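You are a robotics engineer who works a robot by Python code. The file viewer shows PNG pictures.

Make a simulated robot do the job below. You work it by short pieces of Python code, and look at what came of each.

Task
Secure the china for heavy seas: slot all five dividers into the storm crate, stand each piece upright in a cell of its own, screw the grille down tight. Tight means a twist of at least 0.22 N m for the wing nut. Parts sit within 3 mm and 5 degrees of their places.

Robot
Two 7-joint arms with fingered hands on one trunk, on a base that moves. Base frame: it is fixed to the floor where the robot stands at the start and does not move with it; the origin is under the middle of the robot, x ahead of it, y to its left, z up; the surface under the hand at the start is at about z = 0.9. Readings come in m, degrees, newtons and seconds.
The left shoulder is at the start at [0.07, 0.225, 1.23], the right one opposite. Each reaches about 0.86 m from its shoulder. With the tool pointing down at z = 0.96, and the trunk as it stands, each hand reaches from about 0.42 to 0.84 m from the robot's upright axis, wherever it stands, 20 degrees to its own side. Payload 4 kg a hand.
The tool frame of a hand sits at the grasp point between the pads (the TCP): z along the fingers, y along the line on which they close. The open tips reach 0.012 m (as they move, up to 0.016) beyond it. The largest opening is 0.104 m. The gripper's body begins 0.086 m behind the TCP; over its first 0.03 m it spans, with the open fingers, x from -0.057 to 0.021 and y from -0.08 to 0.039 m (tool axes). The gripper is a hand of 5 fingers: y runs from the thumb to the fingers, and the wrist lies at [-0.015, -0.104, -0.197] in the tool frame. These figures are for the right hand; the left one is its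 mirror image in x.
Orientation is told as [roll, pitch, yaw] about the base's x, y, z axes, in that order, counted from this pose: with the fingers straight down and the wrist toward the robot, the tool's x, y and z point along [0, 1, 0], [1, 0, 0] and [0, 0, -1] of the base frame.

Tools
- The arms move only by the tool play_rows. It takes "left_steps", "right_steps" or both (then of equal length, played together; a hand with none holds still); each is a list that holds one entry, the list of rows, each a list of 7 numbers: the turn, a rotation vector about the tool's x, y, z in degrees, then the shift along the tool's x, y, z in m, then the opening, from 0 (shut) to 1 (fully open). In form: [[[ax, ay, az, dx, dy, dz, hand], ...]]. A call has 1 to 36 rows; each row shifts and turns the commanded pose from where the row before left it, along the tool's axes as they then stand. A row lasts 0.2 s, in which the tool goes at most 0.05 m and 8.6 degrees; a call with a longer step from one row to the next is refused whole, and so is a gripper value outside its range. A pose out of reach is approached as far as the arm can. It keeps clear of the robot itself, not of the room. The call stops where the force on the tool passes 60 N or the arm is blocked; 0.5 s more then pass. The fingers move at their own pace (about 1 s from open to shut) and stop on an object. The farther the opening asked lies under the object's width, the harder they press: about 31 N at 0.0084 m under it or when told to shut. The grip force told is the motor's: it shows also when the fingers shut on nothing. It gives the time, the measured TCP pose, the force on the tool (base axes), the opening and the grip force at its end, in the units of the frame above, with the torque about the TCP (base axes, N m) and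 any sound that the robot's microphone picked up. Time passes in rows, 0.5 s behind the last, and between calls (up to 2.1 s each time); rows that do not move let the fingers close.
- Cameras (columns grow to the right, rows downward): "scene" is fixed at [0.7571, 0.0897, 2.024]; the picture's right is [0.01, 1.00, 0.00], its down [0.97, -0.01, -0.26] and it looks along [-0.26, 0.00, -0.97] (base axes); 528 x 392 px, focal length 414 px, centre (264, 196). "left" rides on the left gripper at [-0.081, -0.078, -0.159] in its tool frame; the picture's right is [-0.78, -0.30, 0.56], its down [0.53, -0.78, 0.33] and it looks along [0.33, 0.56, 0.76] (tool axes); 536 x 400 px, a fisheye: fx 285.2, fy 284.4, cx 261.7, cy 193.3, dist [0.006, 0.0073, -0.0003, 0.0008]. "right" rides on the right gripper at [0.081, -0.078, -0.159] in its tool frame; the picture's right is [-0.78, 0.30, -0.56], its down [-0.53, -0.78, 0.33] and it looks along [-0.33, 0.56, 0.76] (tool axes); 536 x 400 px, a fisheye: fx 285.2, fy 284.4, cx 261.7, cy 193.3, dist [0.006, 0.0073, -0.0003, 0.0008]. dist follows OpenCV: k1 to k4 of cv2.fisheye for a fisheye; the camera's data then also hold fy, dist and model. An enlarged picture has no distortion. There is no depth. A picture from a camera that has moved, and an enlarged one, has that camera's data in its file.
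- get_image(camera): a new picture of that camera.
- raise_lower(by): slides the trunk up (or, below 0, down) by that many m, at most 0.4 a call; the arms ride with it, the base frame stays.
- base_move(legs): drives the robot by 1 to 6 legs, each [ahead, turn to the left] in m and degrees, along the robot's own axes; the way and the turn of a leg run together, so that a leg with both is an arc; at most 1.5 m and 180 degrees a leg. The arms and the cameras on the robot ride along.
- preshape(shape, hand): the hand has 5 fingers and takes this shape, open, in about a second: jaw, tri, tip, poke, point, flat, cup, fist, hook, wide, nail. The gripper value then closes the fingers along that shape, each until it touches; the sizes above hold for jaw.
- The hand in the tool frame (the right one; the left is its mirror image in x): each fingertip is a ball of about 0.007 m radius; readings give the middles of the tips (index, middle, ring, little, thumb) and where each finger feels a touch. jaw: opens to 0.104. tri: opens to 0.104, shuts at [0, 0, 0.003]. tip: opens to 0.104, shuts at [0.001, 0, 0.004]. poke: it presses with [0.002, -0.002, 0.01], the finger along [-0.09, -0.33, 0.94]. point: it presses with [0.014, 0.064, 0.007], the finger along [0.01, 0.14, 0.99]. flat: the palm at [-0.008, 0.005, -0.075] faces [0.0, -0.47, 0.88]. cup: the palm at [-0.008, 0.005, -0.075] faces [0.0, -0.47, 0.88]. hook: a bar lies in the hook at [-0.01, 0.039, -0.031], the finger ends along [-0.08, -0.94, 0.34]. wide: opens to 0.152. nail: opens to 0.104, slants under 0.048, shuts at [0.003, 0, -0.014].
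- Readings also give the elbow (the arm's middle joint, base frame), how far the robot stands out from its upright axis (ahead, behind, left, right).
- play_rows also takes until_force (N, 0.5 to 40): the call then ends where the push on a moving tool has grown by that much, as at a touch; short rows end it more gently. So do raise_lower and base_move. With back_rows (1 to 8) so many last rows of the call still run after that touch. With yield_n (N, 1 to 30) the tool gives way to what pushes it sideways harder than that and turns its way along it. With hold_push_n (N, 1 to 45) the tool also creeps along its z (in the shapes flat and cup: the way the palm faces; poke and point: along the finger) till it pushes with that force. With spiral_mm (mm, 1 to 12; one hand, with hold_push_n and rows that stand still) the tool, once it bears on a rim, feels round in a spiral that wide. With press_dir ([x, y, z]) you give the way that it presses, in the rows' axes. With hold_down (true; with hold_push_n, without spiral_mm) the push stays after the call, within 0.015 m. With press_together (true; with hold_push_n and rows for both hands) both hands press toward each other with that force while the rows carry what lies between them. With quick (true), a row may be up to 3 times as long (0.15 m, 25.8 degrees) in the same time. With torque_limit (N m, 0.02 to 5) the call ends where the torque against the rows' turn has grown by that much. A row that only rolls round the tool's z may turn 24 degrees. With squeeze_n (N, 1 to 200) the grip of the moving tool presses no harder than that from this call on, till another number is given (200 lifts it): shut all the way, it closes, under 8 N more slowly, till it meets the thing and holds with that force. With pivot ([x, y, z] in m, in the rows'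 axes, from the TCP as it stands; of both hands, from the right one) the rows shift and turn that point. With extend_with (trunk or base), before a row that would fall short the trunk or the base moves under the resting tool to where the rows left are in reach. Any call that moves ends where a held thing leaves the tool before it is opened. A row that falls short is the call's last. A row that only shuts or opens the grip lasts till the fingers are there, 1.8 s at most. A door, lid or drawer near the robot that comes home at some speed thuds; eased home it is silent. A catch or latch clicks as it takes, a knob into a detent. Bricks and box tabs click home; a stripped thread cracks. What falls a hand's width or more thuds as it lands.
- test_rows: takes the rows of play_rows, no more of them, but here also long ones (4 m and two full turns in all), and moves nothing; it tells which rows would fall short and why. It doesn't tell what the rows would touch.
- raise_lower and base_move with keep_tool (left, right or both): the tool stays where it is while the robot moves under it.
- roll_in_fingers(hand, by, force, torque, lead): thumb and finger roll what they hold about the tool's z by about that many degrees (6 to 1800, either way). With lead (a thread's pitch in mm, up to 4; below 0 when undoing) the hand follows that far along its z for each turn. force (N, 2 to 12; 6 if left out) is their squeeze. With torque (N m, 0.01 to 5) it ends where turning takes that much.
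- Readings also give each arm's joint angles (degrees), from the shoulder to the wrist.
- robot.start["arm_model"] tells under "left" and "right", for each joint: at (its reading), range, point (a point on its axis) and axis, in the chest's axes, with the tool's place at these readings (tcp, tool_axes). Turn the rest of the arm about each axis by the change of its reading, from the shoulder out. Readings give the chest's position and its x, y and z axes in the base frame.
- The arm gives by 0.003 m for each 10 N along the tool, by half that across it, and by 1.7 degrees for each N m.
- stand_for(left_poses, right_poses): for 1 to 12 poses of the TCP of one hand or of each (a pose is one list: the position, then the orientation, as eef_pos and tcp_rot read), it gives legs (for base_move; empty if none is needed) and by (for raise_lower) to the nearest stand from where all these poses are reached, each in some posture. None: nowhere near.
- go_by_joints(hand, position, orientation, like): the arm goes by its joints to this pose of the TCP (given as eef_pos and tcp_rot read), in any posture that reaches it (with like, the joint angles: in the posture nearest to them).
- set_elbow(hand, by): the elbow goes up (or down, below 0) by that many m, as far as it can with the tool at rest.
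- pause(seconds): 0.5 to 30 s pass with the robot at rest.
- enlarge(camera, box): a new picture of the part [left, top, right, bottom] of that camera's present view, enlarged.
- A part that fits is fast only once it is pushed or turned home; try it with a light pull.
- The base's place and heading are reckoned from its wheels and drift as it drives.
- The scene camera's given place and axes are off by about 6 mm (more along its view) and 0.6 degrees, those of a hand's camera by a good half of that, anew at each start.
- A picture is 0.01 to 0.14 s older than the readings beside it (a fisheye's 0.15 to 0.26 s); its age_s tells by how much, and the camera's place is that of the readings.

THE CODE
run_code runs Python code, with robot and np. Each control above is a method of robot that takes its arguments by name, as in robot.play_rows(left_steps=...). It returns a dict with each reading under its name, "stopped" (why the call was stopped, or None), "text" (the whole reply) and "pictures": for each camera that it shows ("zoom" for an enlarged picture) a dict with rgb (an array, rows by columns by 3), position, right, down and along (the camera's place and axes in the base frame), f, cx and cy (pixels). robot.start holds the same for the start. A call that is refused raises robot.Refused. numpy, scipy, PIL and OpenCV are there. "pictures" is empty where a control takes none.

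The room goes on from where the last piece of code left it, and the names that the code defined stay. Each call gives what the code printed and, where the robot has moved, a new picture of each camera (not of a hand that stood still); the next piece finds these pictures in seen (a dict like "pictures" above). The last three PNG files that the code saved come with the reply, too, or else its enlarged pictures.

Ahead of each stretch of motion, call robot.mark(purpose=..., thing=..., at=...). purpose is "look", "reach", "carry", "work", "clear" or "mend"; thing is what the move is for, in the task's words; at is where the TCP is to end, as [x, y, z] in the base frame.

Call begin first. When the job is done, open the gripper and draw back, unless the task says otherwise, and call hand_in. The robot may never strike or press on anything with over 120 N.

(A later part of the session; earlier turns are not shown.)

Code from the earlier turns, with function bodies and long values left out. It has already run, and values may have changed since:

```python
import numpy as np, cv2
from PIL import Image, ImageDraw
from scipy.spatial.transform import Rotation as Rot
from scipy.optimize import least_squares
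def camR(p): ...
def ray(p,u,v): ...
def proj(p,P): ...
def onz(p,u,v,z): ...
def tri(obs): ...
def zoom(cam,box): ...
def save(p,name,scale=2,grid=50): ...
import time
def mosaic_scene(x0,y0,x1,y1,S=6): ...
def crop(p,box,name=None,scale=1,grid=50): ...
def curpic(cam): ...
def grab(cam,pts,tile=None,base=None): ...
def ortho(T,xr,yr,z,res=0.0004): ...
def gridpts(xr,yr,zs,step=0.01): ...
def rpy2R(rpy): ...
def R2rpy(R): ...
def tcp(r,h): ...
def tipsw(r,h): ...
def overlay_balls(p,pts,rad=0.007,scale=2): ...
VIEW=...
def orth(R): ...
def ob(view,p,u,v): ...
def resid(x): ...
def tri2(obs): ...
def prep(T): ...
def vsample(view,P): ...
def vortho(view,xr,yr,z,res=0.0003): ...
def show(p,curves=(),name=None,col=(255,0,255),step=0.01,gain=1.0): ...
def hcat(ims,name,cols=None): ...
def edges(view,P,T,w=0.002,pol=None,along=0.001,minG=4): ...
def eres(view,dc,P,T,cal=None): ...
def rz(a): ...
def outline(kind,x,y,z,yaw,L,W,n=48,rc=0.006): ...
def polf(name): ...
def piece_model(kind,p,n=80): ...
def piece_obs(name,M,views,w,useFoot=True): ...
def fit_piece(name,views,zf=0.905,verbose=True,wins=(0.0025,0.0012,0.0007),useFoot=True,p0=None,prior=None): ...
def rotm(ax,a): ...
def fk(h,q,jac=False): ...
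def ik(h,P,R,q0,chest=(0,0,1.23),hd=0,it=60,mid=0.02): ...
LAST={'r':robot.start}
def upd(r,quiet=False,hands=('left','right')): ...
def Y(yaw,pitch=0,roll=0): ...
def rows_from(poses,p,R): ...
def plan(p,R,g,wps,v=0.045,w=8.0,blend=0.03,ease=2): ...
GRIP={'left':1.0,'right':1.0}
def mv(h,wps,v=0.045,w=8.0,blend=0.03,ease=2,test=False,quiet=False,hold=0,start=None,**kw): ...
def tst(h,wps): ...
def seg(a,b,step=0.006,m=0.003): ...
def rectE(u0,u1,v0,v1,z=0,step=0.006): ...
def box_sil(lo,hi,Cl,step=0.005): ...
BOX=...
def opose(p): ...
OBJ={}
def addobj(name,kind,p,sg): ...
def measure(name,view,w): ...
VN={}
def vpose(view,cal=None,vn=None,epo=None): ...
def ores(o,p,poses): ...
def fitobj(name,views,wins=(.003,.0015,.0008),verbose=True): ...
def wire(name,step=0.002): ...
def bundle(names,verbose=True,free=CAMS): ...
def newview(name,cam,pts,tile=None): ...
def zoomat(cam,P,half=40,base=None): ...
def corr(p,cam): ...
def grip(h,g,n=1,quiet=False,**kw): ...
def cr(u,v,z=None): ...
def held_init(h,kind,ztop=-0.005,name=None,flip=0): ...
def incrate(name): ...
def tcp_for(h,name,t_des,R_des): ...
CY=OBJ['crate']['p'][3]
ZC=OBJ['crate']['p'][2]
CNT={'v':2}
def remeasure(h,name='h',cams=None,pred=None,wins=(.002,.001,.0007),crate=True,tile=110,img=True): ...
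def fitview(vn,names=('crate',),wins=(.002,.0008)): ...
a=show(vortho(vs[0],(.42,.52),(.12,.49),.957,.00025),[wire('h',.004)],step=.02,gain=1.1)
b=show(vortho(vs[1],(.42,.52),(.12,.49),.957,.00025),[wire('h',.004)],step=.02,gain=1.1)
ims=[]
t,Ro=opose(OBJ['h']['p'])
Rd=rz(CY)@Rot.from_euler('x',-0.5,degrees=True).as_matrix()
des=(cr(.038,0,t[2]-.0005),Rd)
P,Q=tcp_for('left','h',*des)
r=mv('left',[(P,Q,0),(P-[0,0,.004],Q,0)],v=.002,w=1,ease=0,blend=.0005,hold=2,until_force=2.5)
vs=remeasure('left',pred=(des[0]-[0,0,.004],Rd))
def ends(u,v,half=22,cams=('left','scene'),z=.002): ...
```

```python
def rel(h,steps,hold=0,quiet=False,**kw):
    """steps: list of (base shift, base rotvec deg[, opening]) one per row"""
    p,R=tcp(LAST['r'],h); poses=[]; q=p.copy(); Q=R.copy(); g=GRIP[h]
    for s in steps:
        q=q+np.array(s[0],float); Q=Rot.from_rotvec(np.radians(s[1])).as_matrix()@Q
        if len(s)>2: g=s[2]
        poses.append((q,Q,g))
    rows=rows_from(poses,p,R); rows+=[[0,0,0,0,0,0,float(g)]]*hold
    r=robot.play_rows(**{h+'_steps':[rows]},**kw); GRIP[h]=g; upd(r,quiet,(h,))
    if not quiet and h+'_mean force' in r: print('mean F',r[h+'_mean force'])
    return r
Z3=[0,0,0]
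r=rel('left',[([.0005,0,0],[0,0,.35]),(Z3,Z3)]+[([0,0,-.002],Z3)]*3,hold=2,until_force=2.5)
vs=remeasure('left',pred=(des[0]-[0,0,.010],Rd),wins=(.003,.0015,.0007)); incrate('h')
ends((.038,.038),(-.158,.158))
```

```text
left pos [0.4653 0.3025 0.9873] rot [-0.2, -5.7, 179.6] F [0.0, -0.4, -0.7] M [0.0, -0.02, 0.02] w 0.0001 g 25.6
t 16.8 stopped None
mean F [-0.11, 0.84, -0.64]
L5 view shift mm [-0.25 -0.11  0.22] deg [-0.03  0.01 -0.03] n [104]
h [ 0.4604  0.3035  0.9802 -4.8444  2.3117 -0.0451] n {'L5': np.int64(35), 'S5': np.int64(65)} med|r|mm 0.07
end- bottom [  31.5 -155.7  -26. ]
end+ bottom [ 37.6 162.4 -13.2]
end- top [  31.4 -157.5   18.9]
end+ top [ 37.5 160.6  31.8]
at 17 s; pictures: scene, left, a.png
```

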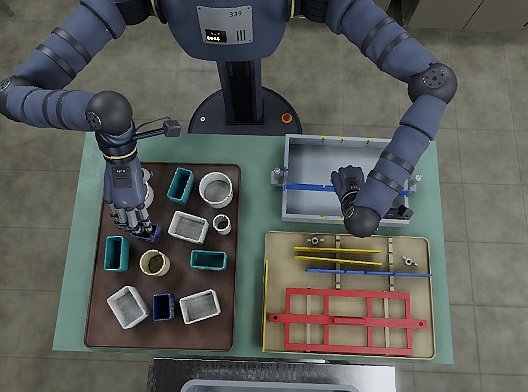

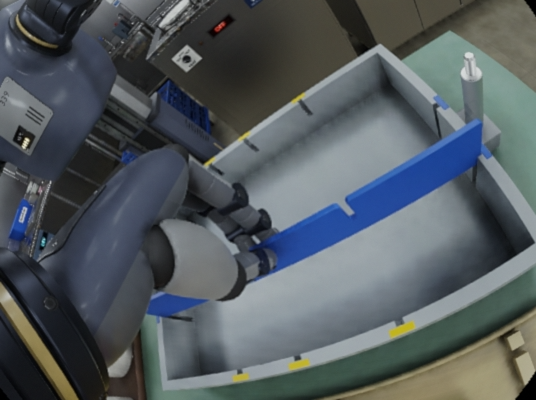

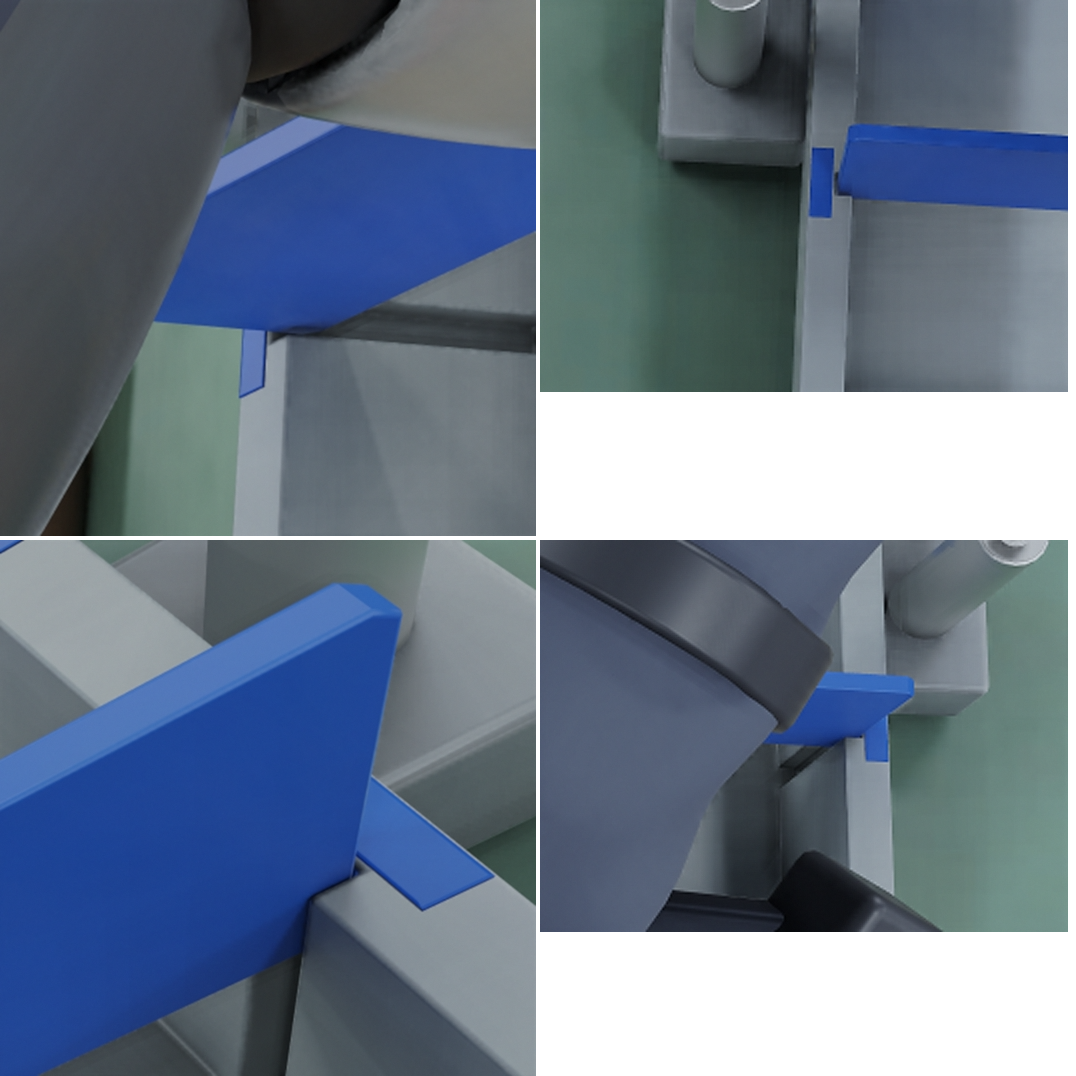

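```python
def refit(vs,p,name='h',wins=(.002,.001,.0007)):
    OBJ[name]['p']=np.array(p,float); OBJ[name]['p0']=np.array(p,float); OBJ[name]['obs']={}; fitobj(name,vs,wins=wins); incrate(name)
fitview(vs[0],wins=(.003,.0015,.0008))
refit(vs,[.4644,.3025,.9935,-4.1,-2.3,1])
a=show(vortho(vs[0],(.42,.52),(.12,.49),.957,.00025),[wire('h',.003),wire('crate')],step=.02,gain=1.1); b=show(vortho(vs[1],(.42,.52),(.12,.49),.957,.00025),[wire('h',.003),wire('crate')],step=.02,gain=1.1); hcat([a,b],'a.png',1)
print(r['left_fingertips'],r['left_touch'],r['chest position'])
```

```text
L5 view shift mm [-2.31 -0.09  0.07] deg [-0.02  0.17 -0.06] n [205]
h [ 0.4639  0.3021  0.9919 -3.9591 -0.6256  0.1719] n {'L5': np.int64(95), 'S5': np.int64(71)} med|r|mm 0.05
end- bottom [  37.3 -159.3   -6.2]
end+ bottom [ 38.5 159.1  -9.7]
end- top [  37.4 -158.8   38.8]
end+ top [ 38.6 159.6  35.3]
[[-0.0091, 0.0045, 0.0043], [0.01, 0.005, 0.003], [0.0254, -0.0036, -0.0666], [0.037, -0.0054, -0.0704], [0.0004, -0.0067, 0.0026]] [[-0.0077, 0.0011, 0.0045], [0.0116, 0.0035, 0.0045], None, None, [0.0008, -0.0017, 0.0031]] [0.0011, 0.0001, 1.2298]
at 17 s; pictures: a.png
```

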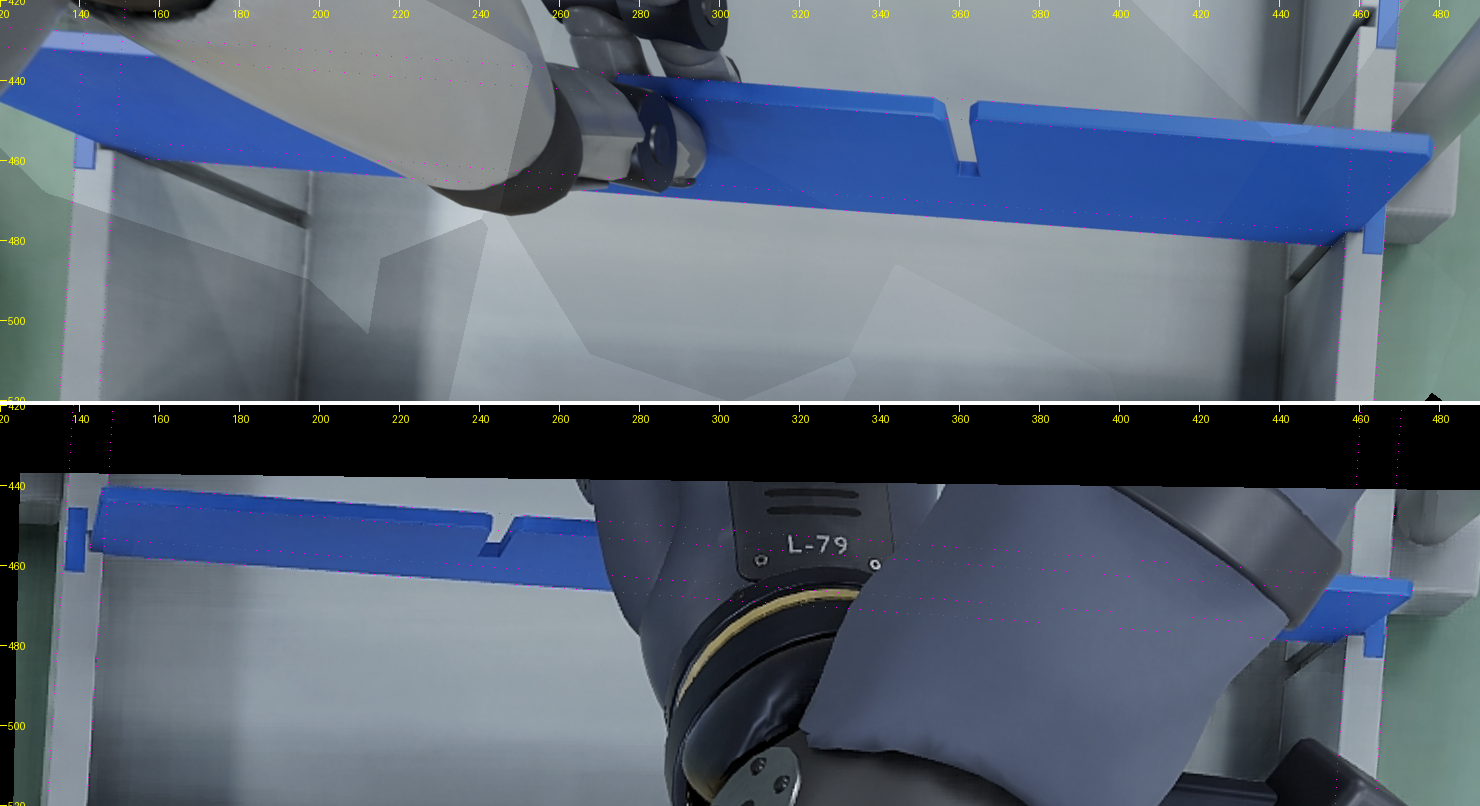

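```python
robot.mark(purpose='work',thing='far blue divider',at=[0.465,0.3025,0.950])
r=rel('left',[([0,0,-.004],[.3,0,0])]*2+[([0,0,-.005],Z3)]*5+[([0,0,-.002],Z3)]*4,hold=2,until_force=6)
print(r['chest position'])
vs=remeasure('left',pred=(cr(.038,0,ZC),rz(CY)),wins=(.002,.001,.0007)); incrate('h')
ends((.038,.038),(-.158,.158))
```

```text
left pos [0.4653 0.3032 0.9498] rot [-1.2, -5.5, 179.8] F [-1.0, 0.3, 4.0] M [-0.02, 0.05, 0.01] w 0.0001 g 25.3
t 19.6 stopped None
mean F [-1.77, 0.2, 4.63]
[-0.0008, -0.001, 1.2284]
L6 view shift mm [-1.65 -0.43  0.07] deg [-0.05  0.06  0.02] n [162]
h [ 0.464   0.3022  0.9533 -3.8009 -0.0459 -0.0518] n {'L6': np.int64(90), 'S6': np.int64(55)} med|r|mm 0.06
end- bottom [  38.  -158.8  -46.5]
end+ bottom [ 38.3 159.6 -46.7]
end- top [  37.9 -158.8   -1.5]
end+ top [ 38.3 159.6  -1.7]
at 20 s; pictures: scene, left, a.png
```

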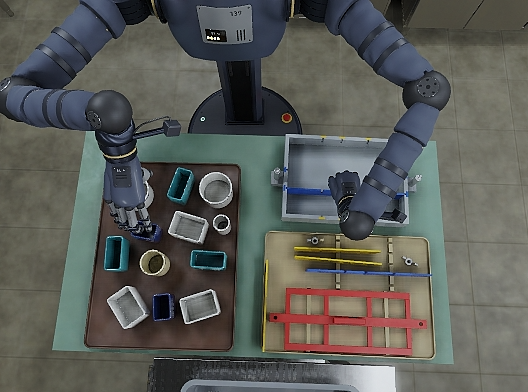

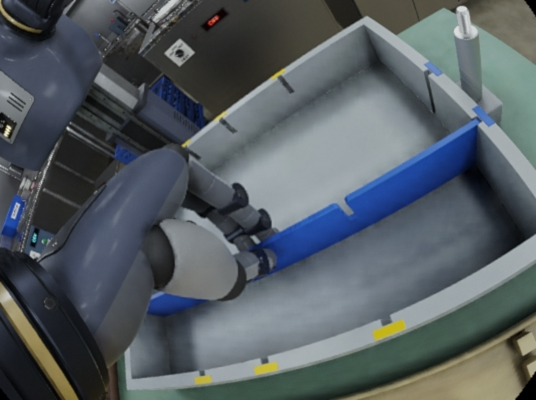

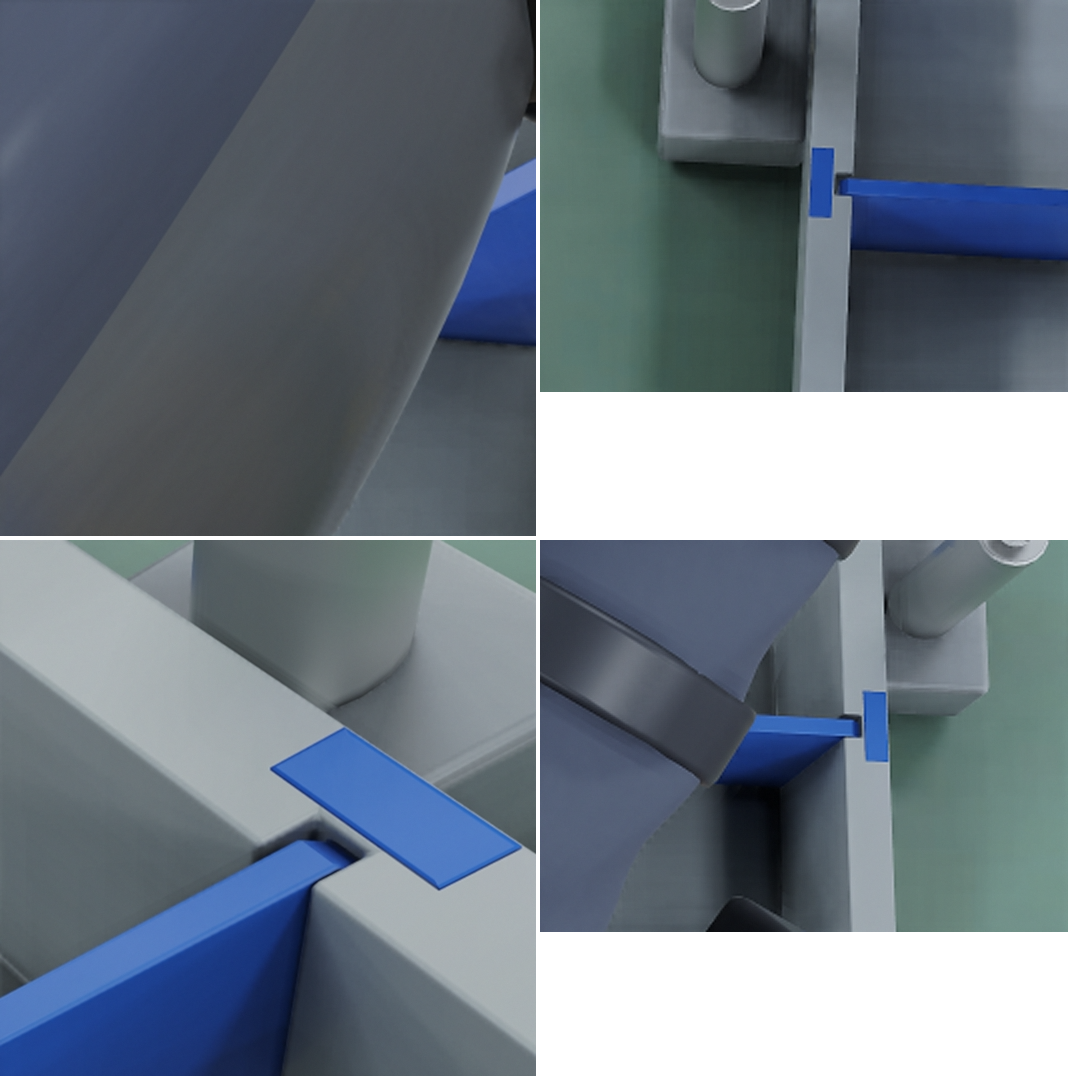

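```python
import re, json
def _tips(h,row):
    t=robot.test_rows(**{h+'_steps':[[row+[GRIP[h]]]]})['text']; m=re.search(r'\(base frame\): (\[\[.*?\]\])',t); return np.array(json.loads(m.group(1)))
def cmdpose(h):
    A=_tips(h,[0,0,0,0,0,0]); X=(_tips(h,[0,0,0,1.5,0,0])-A).mean(0); Yv=(_tips(h,[0,0,0,0,1.5,0])-A).mean(0)
    X/=np.linalg.norm(X); Yv/=np.linalg.norm(Yv); R=orth(np.array([X,Yv,np.cross(X,Yv)]).T)
    B=_tips(h,[0,0,180,0,0,0]); f=np.array(LAST['r'][h+'_fingertips'])
    p=((A+B)/2).mean(0)-R[:,2]*f[:,2].mean()
    return p,R
t=time.time()
for h in ('left','right'):
    p,R=cmdpose(h); print(h,p,R2rpy(R),LAST['r'][h+'_eef_pos'],LAST['r'][h+'_tcp_rot'])
print(time.time()-t)
OBJ['B2']=dict(OBJ['h']); OBJ['B2']['obs']={}
```

```text
left [0.4653 0.303  0.9473] [  -1.0276   -5.4861 -179.989 ] [0.4653, 0.3032, 0.9498] [-1.2, -5.5, 179.8]
right [ 0.543  -0.16    1.1801] [0. 0. 0.] [0.5424, -0.1601, 1.1812] [0.0, 0.0, 0.0]
4.890900135040283
at 20 s; pictures: scene
```

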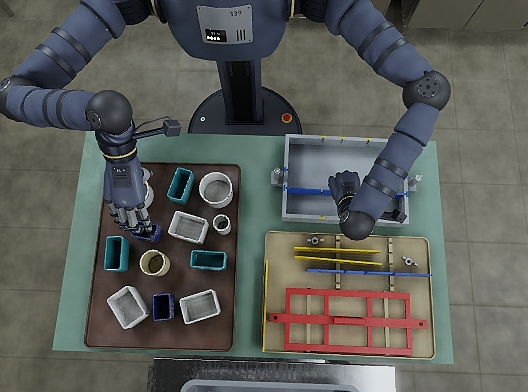

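```python
def mv(h,wps,v=0.045,w=8.2,blend=0.03,ease=2,test=False,quiet=False,hold=0,start=None,pre=None,**kw):
    p,R=start or cmdpose(h)
    poses=plan(p,R,GRIP[h] if pre is None else pre,wps,v,w,blend,ease); rows=rows_from(poses,p,R)
    if pre is not None: rows=[[0,0,0,0,0,0,float(pre)]]+rows
    rows+=[[0,0,0,0,0,0,rows[-1][6]]]*hold
    if test: 
        r=robot.test_rows(**{h+'_steps':[rows]}); print(len(rows),r['text'].split('\n')[0]); return r
    assert len(rows)<=36,len(rows)
    r=robot.play_rows(**{h+'_steps':[rows]},**kw); GRIP[h]=wps[-1][2]
    upd(r,quiet,(h,))
    if not quiet:
        print('  err mm',((np.array(r[h+'_eef_pos'])-wps[-1][0])*1000).round(1),'chest',r['chest position'],'meanF',r.get(h+'_mean force'))
        for k in r:
            if 'sound' in k or 'heard' in k: print(k,r[k])
    return r
def onobj(name,u,v,z):
    p=OBJ[name]['p']; q=np.array(p[:3])+rz(p[3])@[u,v,0]; q[2]=z; return q
def L(v): return [round(float(x),4) for x in v]
p,R=cmdpose('left')
robot.mark(purpose='clear',thing='far blue divider',at=L(p+[0,0,.04]))
r=mv('left',[(p+[0,0,.04],R,.11)],v=.025,ease=1,pre=.11,start=(p,R))
g=onobj('b1t',.0012,.008,.9452); by=OBJ['b1t']['p'][3]
robot.mark(purpose='reach',thing='second blue divider',at=L(g))
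p,R=cmdpose('left'); a=np.r_[p[:2],1.0]; e=np.r_[g[:2],1.0]
r=mv('left',[(a*.9+e*.1,Y(-165),.11),((a+e)/2,Y(-90),.11),(a*.03+e*.97,Y(by-8),.11),(g+[0,0,.02],Y(by),.11)],blend=.015,start=(p,R))
```

```text
left pos [0.464  0.3032 0.9864] rot [-1.0, -5.5, 179.8] F [0.0, -0.5, 1.1] M [0.01, 0.04, 0.0] w 0.0132 g 0.0
t 22.6 stopped None
  err mm [-1.3  0.2 -0.9] chest [0.0006, 0.0008, 1.2285] meanF None
left pos [0.6805 0.358  0.9651] rot [-0.3, 0.0, -3.0] F [-0.3, -0.1, 0.6] M [-0.01, -0.04, -0.03] w 0.0132 g 0.0
t 27.9 stopped None
  err mm [ 0.9 -0.6 -0.1] chest [0.0007, 0.0001, 1.2289] meanF None
at 28 s; pictures: scene, left
```

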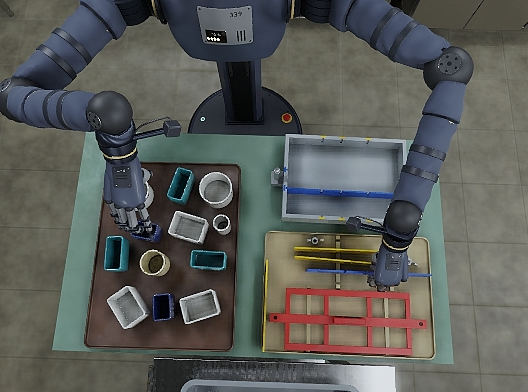

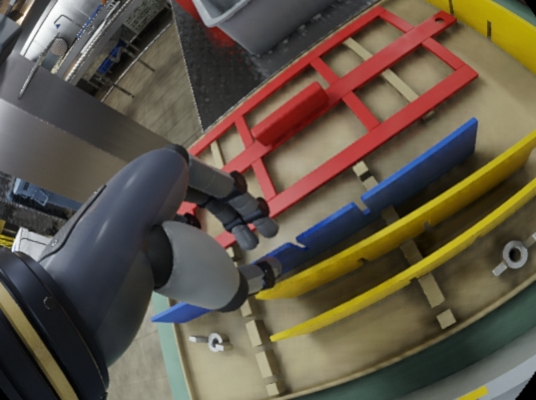

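```python
print(r['left_fingertips'])
def fitview(vn,names=('crate',),wins=(.003,.0015,.0008)):
    nsg=np.array([.001]*3+[np.radians(.08)]*3)
    for w in wins:
        for n in names: measure(n,vn,w)
        def f(x):
            ps={vn:vpose(vn,None,{vn:x*.001})}; r=[]
            for n in names:
                o=dict(OBJ[n]); o['obs']={vn:OBJ[n]['obs'][vn]}; e=ores(o,o['p'],ps)/.0003; r.append(0.5*np.sign(e)*np.sqrt(np.log1p(e*e)))
            return np.r_[np.concatenate(r),x*.001/nsg]
        s=least_squares(lambda d:f(VN.get(vn,np.zeros(6))*1000+d),np.zeros(6)); VN[vn]=VN.get(vn,np.zeros(6))+s.x*.001
    print(vn,'view shift mm',(VIEW[vn]['R']@VN[vn][:3]*1000).round(2),'deg',np.degrees(VIEW[vn]['R']@VN[vn][3:]).round(2),'n',[len(OBJ[n]['obs'][vn][0]) for n in names])
def truetcp(h,vn):
    """TCP as the pinned hand view has it"""
    p,R=tcp(LAST['r'],h); C0,R0_=vpose(vn,None,{}); C1,R1=vpose(vn); D=R1@R0_.T
    return C1+D@(p-C0), D@R
newview('L7','left',np.vstack([wire(n,.01) for n in ('grille0','b1t','y1t','y2t','y3t')]),tile=130)
fitview('L7',('grille0','y1t','y3t'))
for n in ('b1t','y2t'):
    measure(n,'L7',.002); o=dict(OBJ[n]); o['obs']={'L7':o['obs']['L7']}; print(n,len(o['obs']['L7'][0]),np.percentile(ores(o,o['p'],{'L7':vpose('L7')})*1000,[10,50,90]))
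p,R=truetcp('left','L7'); print(p,R2rpy(R)); W=p+np.array(r['left_fingertips'])@R.T
t,Ro=opose(OBJ['b1t']['p']); print((W[[0,1,4]]-t)@Ro*1000)
overlay_balls(corr(zoomat('left',p,50),'left'),tipsw(r,'left'),scale=1).save('a.png')
```

```text
[[-0.0084, 0.0113, 0.0043], [0.0092, 0.0115, 0.0049], [0.026, -0.0074, -0.0556], [0.0356, -0.0076, -0.0619], [0.0011, -0.0145, 0.0035]]
L7 view shift mm [-1.26 -1.08 -0.99] deg [ 0.12 -0.01 -0.43] n [325, 62, 83]
b1t 69 [-0.3646 -0.0127  0.3695]
y2t 77 [-0.3001 -0.0468  0.206 ]
[0.6798 0.3566 0.9643] [-0.1749  0.0014 -3.4326]
[[ 12.836   -2.3766  10.4744]
 [ 13.1482  15.2199   9.8209]
 [-12.903    7.29    11.2431]]
at 28 s; pictures: a.png
```

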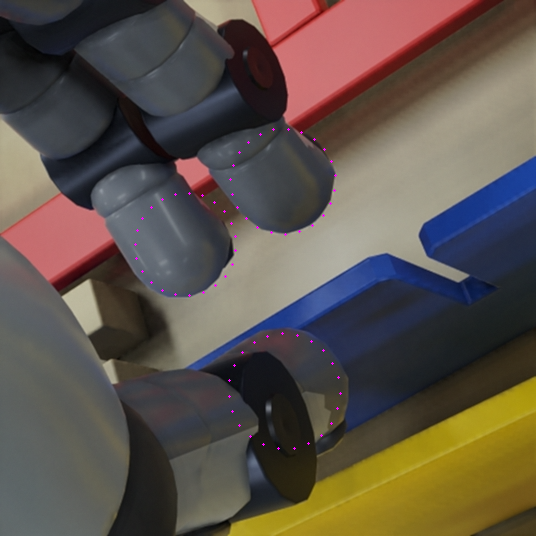

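```python
print(VIEW['L7']['C'],seen['left']['position'],VIEW['L7']['T'][-1]['position'],seen['left']['along'],VIEW['L7']['T'][-1]['along'])
newview('S7','scene',gridpts((.57,.88),(.07,.52),[.93],.02))
for n in ('grille0','b1t','y1t','y2t','y3t'):
    for v in ('S7','L7'):
        measure(n,v,.002); o=dict(OBJ[n]); o['obs']={v:o['obs'][v]}; print(n,v,len(o['obs'][v][0]),np.percentile(ores(o,o['p'],{v:vpose(v)})*1000,[10,50,90]))
    OBJ[n]['obs'].pop('S7'); OBJ[n]['obs'].pop('L7')
show(vortho('L7',(.58,.88),(.06,.53),.935,.0004),[wire(n) for n in ('grille0','b1t','y1t','y2t','y3t')],'a.png',step=.02,gain=1.2)
```

```text
[0.5972 0.2818 1.1236] [0.5972 0.2818 1.1236] [0.5972 0.2818 1.1236] [ 0.5709  0.3019 -0.7634] [ 0.5709  0.3019 -0.7634]
grille0 S7 543 [-0.2249 -0.0607  0.0543]
grille0 L7 301 [-0.2603 -0.0677  0.0898]
b1t S7 105 [-0.1071  0.0151  0.0745]
b1t L7 69 [-0.3646 -0.0127  0.3695]
y1t S7 89 [-0.2252 -0.0103  0.1515]
y1t L7 83 [-0.262   0.0836  1.8232]
y2t S7 55 [-0.2957 -0.0637  0.0628]
y2t L7 77 [-0.3001 -0.0468  0.206 ]
y3t S7 125 [-0.1722 -0.0527  0.0676]
y3t L7 82 [-0.0467  0.0471  0.1915]
at 28 s; pictures: a.png
```

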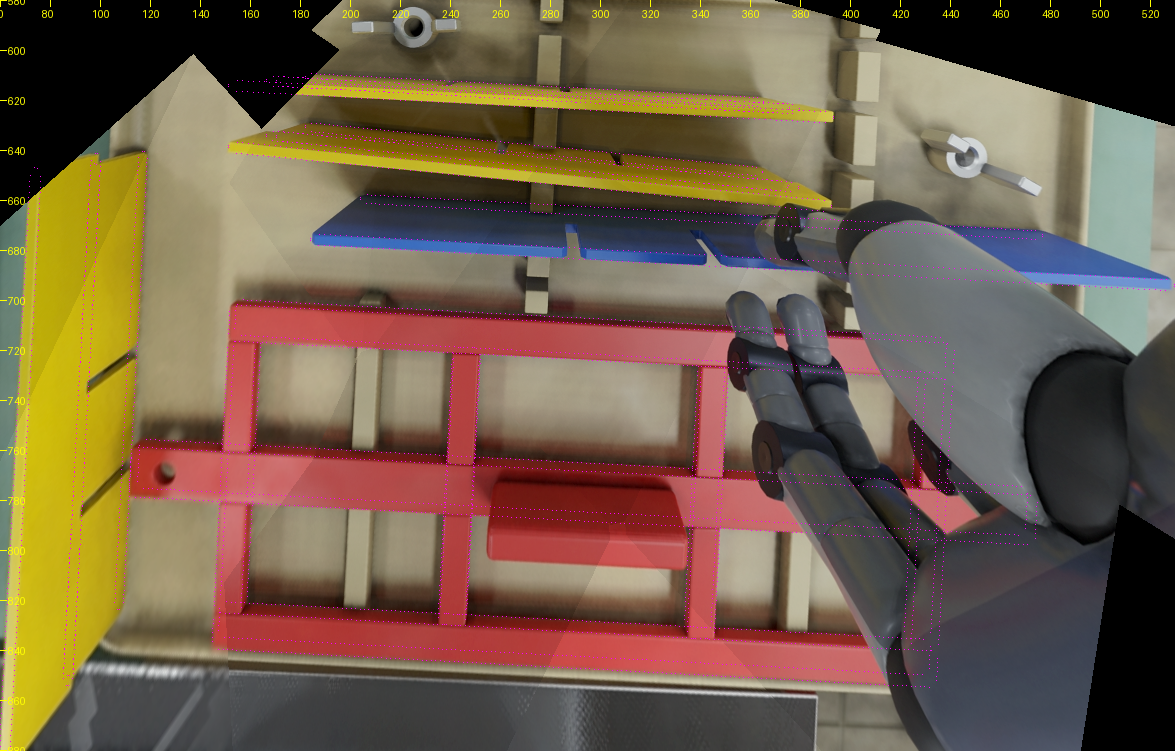

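```python
r=rel('left',[([.001,.0005,-.005],Z3),([0,0,-.005],Z3),([0,0,-.005],Z3),([0,0,-.004],Z3)],until_force=3)
if r['stopped'] is None:
    r=grip('left',0); print(r['left_fingertips'],r['left_touch'])
```

```text
left pos [0.6806 0.3603 0.946 ] rot [-0.1, 0.2, -3.0] F [-0.2, -0.1, -0.4] M [-0.04, 0.0, 0.02] w 0.0132 g 0.0
t 29.2 stopped None
left pos [0.6806 0.3602 0.9458] rot [-0.1, 0.2, -3.0] F [1.1, -0.1, 0.0] M [0.02, -0.01, -0.02] w 0.0013 g 24.7
t 30.3 stopped None
[[-0.0081, 0.0055, 0.0031], [0.0089, 0.0061, 0.0037], [0.0249, -0.0062, -0.0585], [0.0368, -0.0085, -0.0635], [0.0003, -0.0082, 0.0021]] [[-0.0079, 0.0006, 0.0029], [0.0092, 0.0011, 0.0043], None, None, [0.0002, -0.0036, 0.0019]]
at 30 s; pictures: scene, left
```

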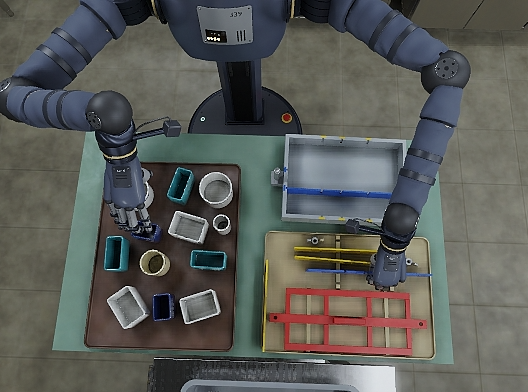

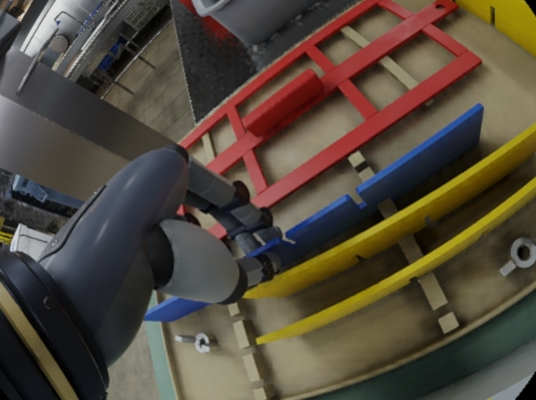

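```python
p,R=cmdpose('left')
Qh=rz(CY)@rpy2R([0,-5,0])
tg=cr(-.014,.009,1.002)
robot.mark(purpose='carry',thing='second blue divider',at=L(cr(-.014,.009,.95)))
r=mv('left',[(np.r_[p[:2],1.018],R,0),(cr(.10,.009,1.018),Qh,0),(cr(-.010,.009,1.014),Qh,0),(tg,Qh,0)],v=.035,blend=.018,start=(p,R),hold=2)
addobj('h','blue',[0]*6,[.01,.01,.01,10,10,15])
vs=remeasure('left',pred=(cr(-.014,0,1.006),rz(CY)),wins=(.006,.003,.0015,.0007)); incrate('h')
def look(vs,xr,yr,z=.957,res=.00025,names=('h','crate'),cols=1):
    hcat([show(vortho(v,xr,yr,z,res),[wire(n,.003) for n in names],step=.02,gain=1.1) for v in vs],'a.png',cols)
look(vs,(.37,.47),(.12,.49))
```

```text
left pos [0.413  0.3137 1.0039] rot [-0.1, -5.0, -3.7] F [0.2, -0.2, -0.6] M [-0.02, 0.02, 0.01] w 0.0 g 24.9
t 33.4 stopped None
  err mm [ 0.5 -0.4  1.9] chest [0.0011, -0.0014, 1.2292] meanF [-0.08, -0.21, -0.82]
L7 view shift mm [-1.08 -0.94  0.55] deg [-0.02 -0.04  0.05] n [212]
h [0.4135 0.3062 1.0072 7.6841 1.6543 3.3812] n {'L7': np.int64(104), 'S7': np.int64(82)} med|r|mm 0.03
end- bottom [  16.  -154.1    2.9]
end+ bottom [-46.8 157.9  12. ]
end- top [  18.9 -154.8   47.8]
end+ top [-43.9 157.2  56.9]
at 33 s; pictures: scene, left, a.png
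```

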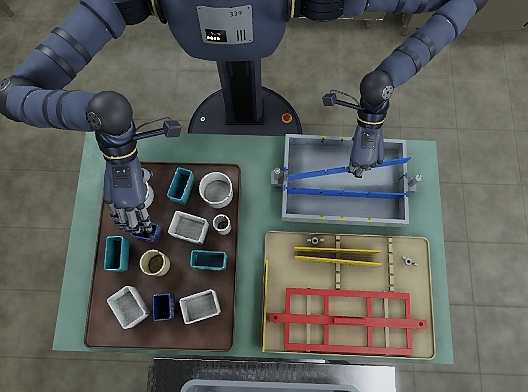

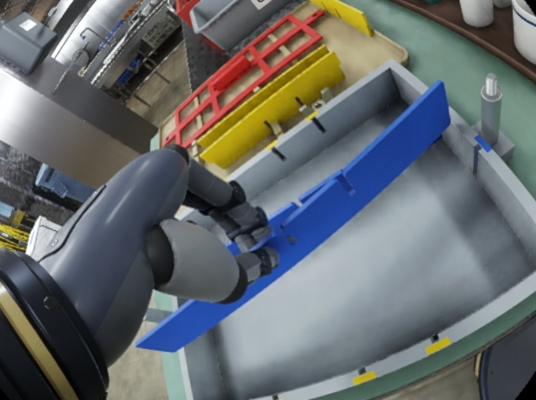

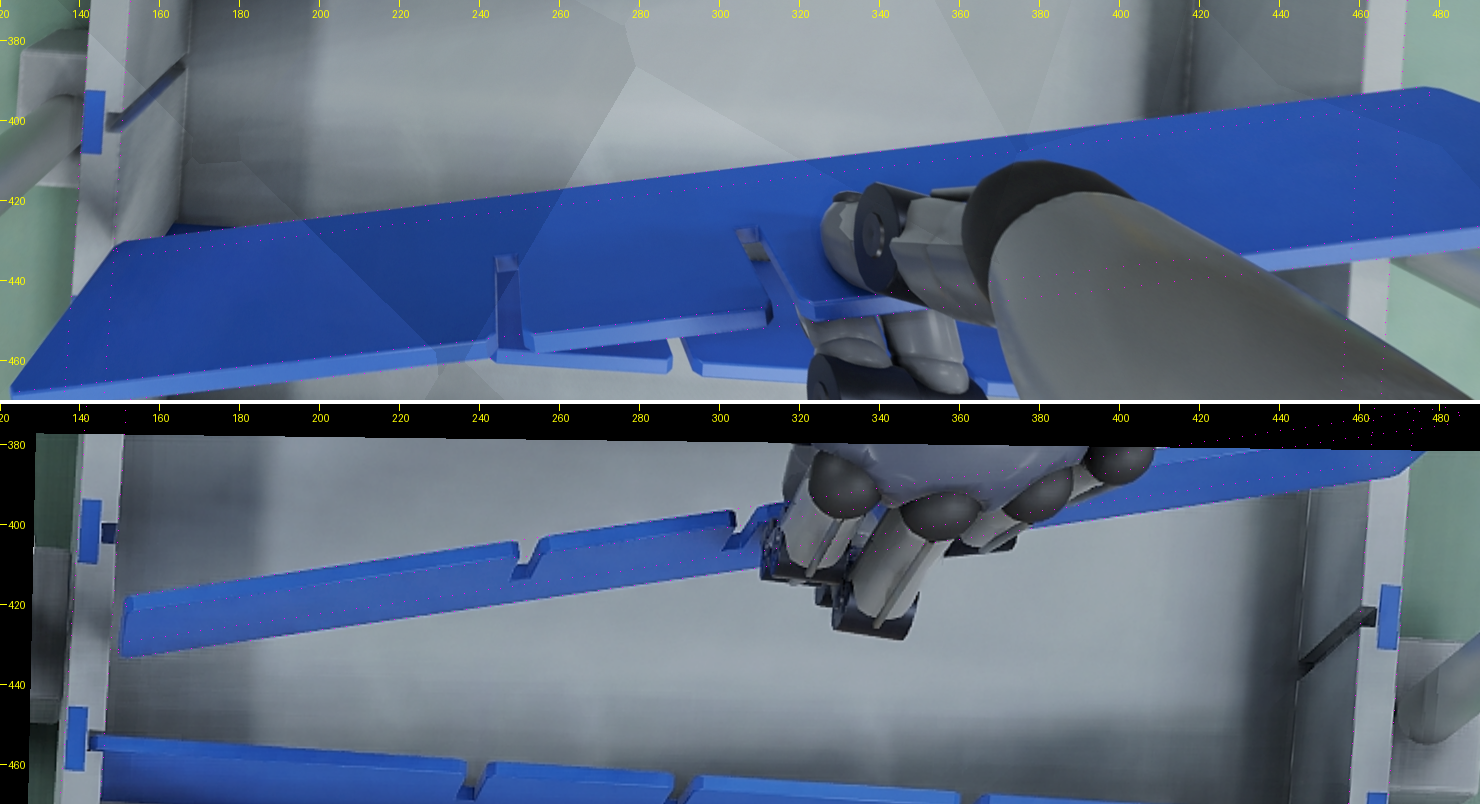

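```python
print(r['left_fingertips'],r['left_touch'])
def correct(h,des,name='h',extra=(),**kw):
    """move the commanded pose by the same rigid motion that takes the held part to des"""
    t,Ro=opose(OBJ[name]['p']); D=des[1]@Ro.T; p,R=cmdpose(h)
    P=np.array(des[0])+D@(p-t); Q=D@R
    wps=[(P,Q,GRIP[h])]+[(P+np.array(e),Q,GRIP[h]) for e in extra]
    return mv(h,wps,start=(p,R),**kw)
des=(cr(-.014,0,ZC+.045+.004),rz(CY))
r=correct('left',des,v=.01,w=4,ease=1,hold=2)
print(r['left_fingertips'],r['left_touch'])
vs=remeasure('left',pred=des,wins=(.006,.003,.0015,.0007)); incrate('h')
look(vs,(.37,.47),(.12,.49))
```

```text
[[-0.0063, 0.007, 0.0045], [0.0091, 0.0048, 0.0026], [0.0248, -0.0036, -0.066], [0.0375, -0.006, -0.0713], [-0.0011, -0.0062, 0.0027]] [[-0.0061, 0.0037, 0.0032], [0.0071, 0.0005, 0.0028], None, None, [0.0004, -0.0015, 0.003]]
left pos [0.4136 0.3141 0.9985] rot [-1.1, -8.5, -14.8] F [0.5, 0.4, -0.3] M [-0.02, 0.03, -0.02] w 0.0 g 25.1
t 34.9 stopped None
  err mm [0.8 1.  0.2] chest [0.001, -0.0014, 1.2292] meanF [0.06, 0.1, -0.83]
[[-0.0063, 0.007, 0.0045], [0.0091, 0.0048, 0.0026], [0.0248, -0.0036, -0.066], [0.0375, -0.006, -0.0713], [0.0001, -0.0063, 0.0019]] [[-0.0058, 0.0037, 0.003], [0.0087, 0.001, 0.0034], None, None, [0.0016, -0.0027, 0.0033]]
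L8 view shift mm [-2.04 -0.44  1.18] deg [-0.03  0.03  0.03] n [166]
h [ 0.4121  0.3055  1.0021 -4.4777  0.1472 -0.1319] n {'L8': np.int64(98), 'S8': np.int64(122)} med|r|mm 0.03
end- bottom [ -15.8 -158.7    1.8]
end+ bottom [-11.7 159.7   2.6]
end- top [ -15.9 -158.8   46.8]
end+ top [-11.8 159.6  47.6]
at 35 s; pictures: scene, left, a.png
```

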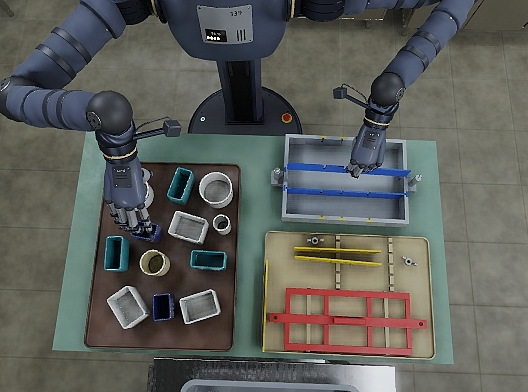

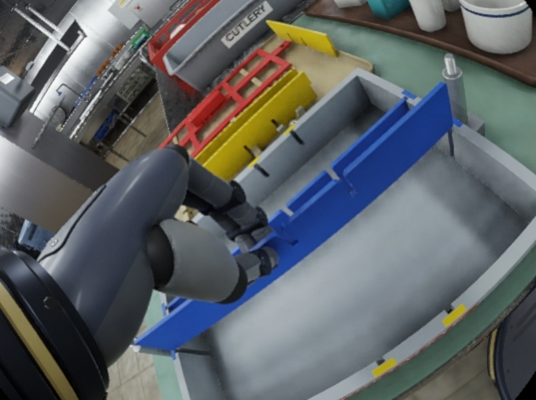

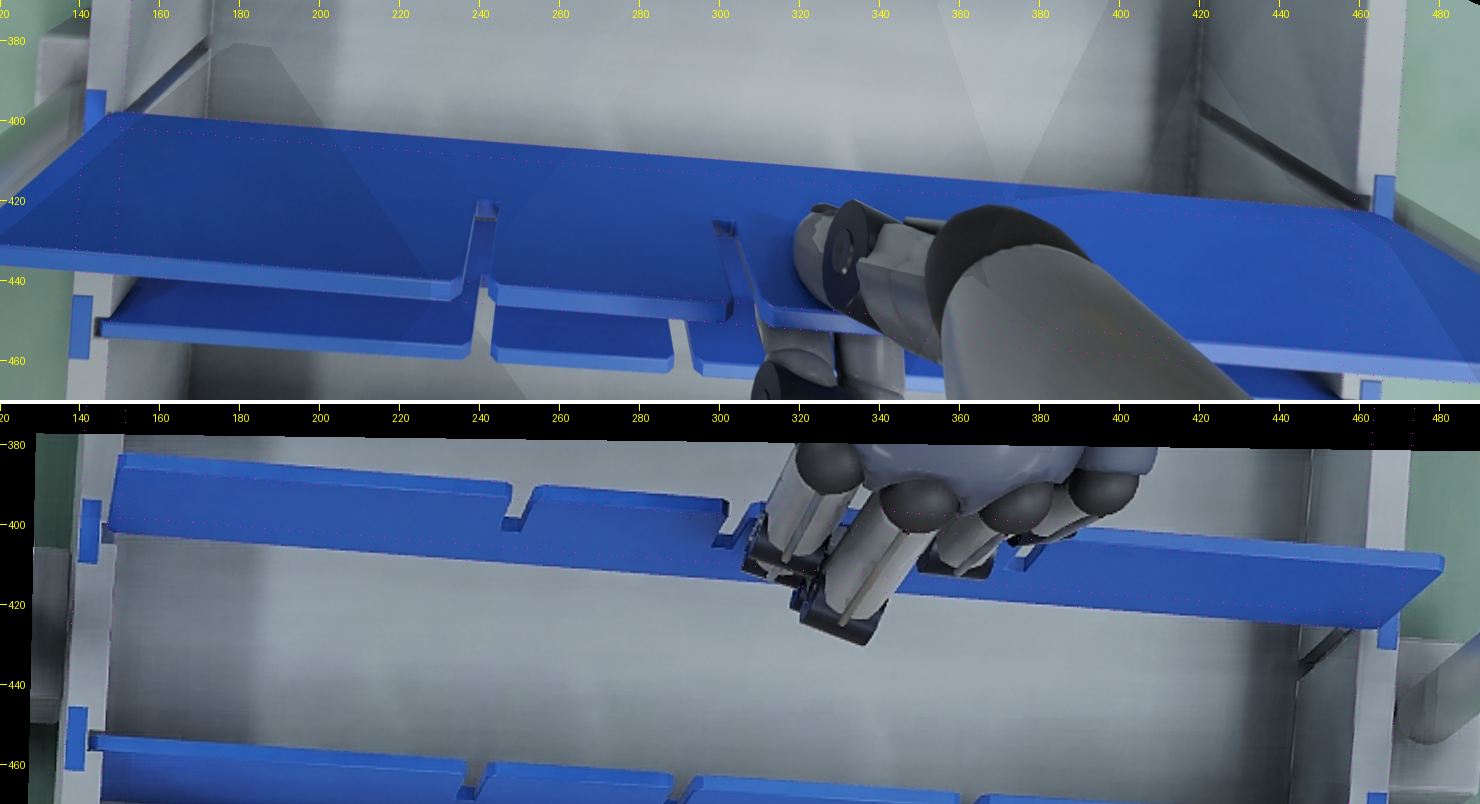

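```python
r=rel('left',[([-.0002,-.0003,0],[0,0,.8]),(Z3,Z3),([0,0,-.002],Z3),([0,0,-.002],Z3),([0,0,-.002],Z3)],hold=2,until_force=2.5)
vs=remeasure('left',pred=(cr(-.014,0,ZC+.042),rz(CY)),wins=(.004,.002,.001,.0007)); incrate('h')
ends((-.014,-.014),(-.158,.158))
```

```text
left pos [0.4127 0.3125 0.9963] rot [-1.1, -8.6, -14.4] F [0.7, 0.2, 0.2] M [0.01, -0.01, 0.01] w 0.0 g 25.1
t 36.5 stopped stopped in row 5 (left hand): the force on the tool changed by as much as was asked; the commanded pose now lies on the row's line, as far along as the tool got
L9 view shift mm [-1.3  -0.66  0.25] deg [-0.06  0.05  0.06] n [168]
h [ 0.4117  0.3051  1.0008 -6.7763  0.0205  0.3968] n {'L9': np.int64(99), 'S9': np.int64(107)} med|r|mm 0.03
end- bottom [ -23.  -159.     0.8]
end+ bottom [ -6.2 159.    0.9]
end- top [ -22.7 -159.    45.8]
end+ top [ -5.9 159.   45.9]
at 36 s; pictures: scene, a.png
```

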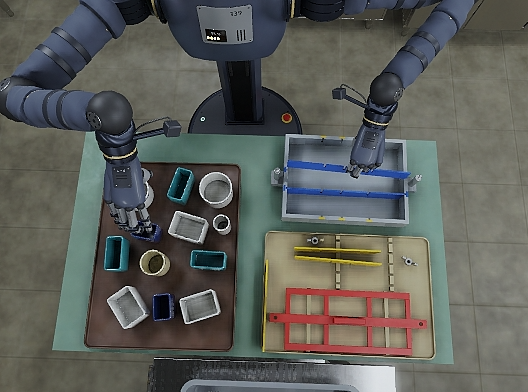

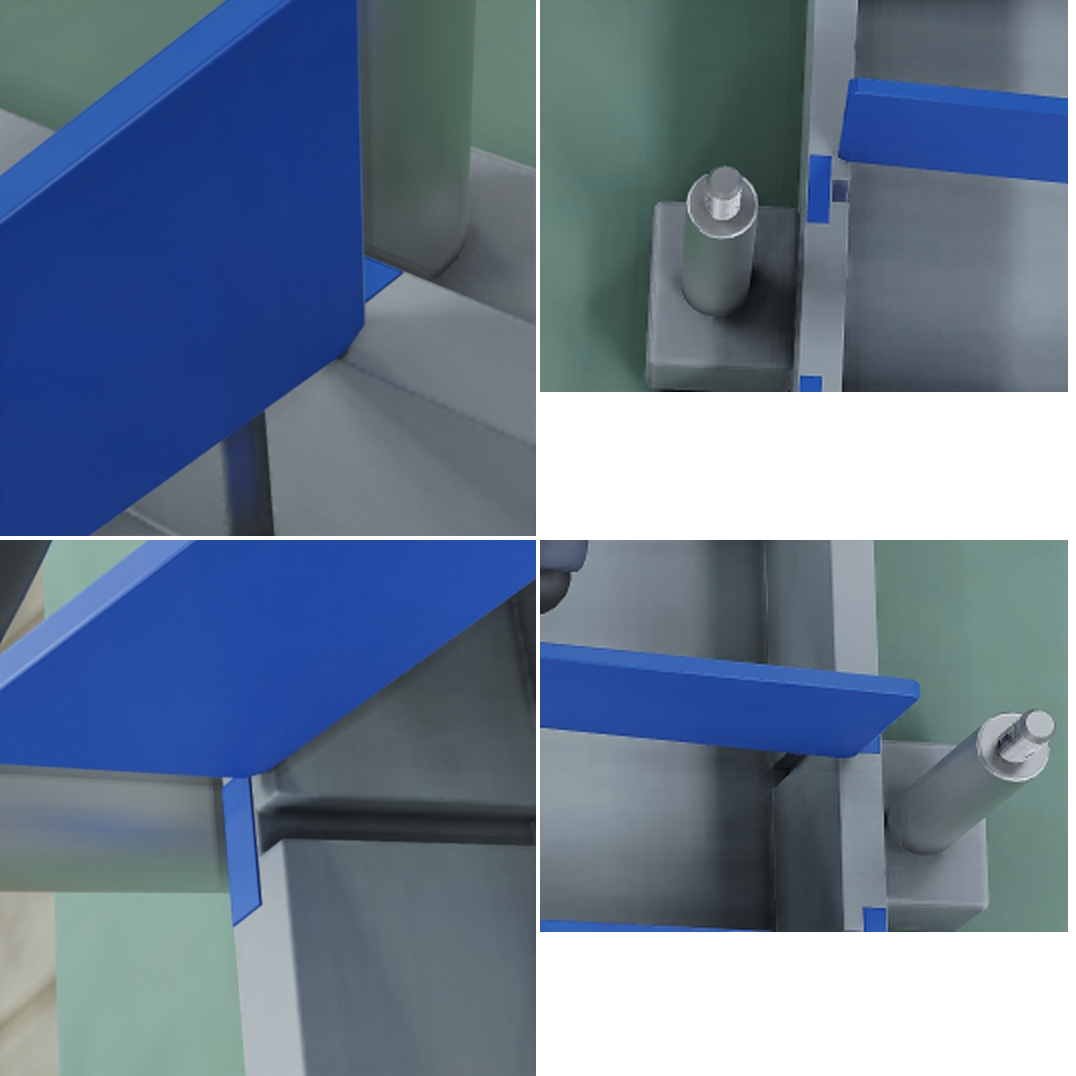

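```python
print(r['left_fingertips'],r['left_touch'])
r=rel('left',[([.00008,0,0],[0,0,.5])]*7,hold=2)
print(r['left_fingertips'],r['left_touch'])
vs=remeasure('left',pred=(cr(-.014,0,ZC+.045),rz(CY-.5)),wins=(.006,.003,.0015,.0007)); incrate('h')
ends((-.014,-.014),(-.158,.158))
```

```text
[[-0.0063, 0.007, 0.0045], [0.0088, 0.0053, 0.0049], [0.0248, -0.0036, -0.066], [0.0375, -0.006, -0.0713], [0.0009, -0.007, 0.0022]] [[-0.0067, 0.0018, 0.0026], [0.0085, 0.0009, 0.0034], None, None, [0.0018, -0.0018, 0.0028]]
left pos [0.4135 0.312  0.9963] rot [-1.2, -8.4, -10.9] F [0.3, -0.4, 0.9] M [-0.01, 0.0, 0.0] w 0.0001 g 25.1
t 38.7 stopped None
mean F [-0.11, 0.14, -0.19]
[[-0.0094, 0.0014, 0.003], [0.0075, 0.0065, 0.0044], [0.0248, -0.0036, -0.066], [0.0375, -0.006, -0.0713], [0.0053, -0.0085, 0.0016]] [[-0.0081, -0.0027, 0.0007], [0.0095, 0.0031, 0.0026], None, None, [0.0029, -0.0042, 0.0016]]
L10 view shift mm [-0.89 -1.05 -0.93] deg [-0.05  0.05 -0.02] n [170]
h [ 0.4122  0.3013  1.0004 -4.6686  2.2939  0.7236] n {'L10': np.int64(5), 'S10': np.int64(3)} med|r|mm 0.01
end- bottom [ -16.7 -161.    -5.9]
end+ bottom [-11.5 157.1   6.9]
end- top [ -16.1 -162.8   39.1]
end+ top [-10.9 155.3  51.9]
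at 39 s; pictures: scene, left, a.png
```

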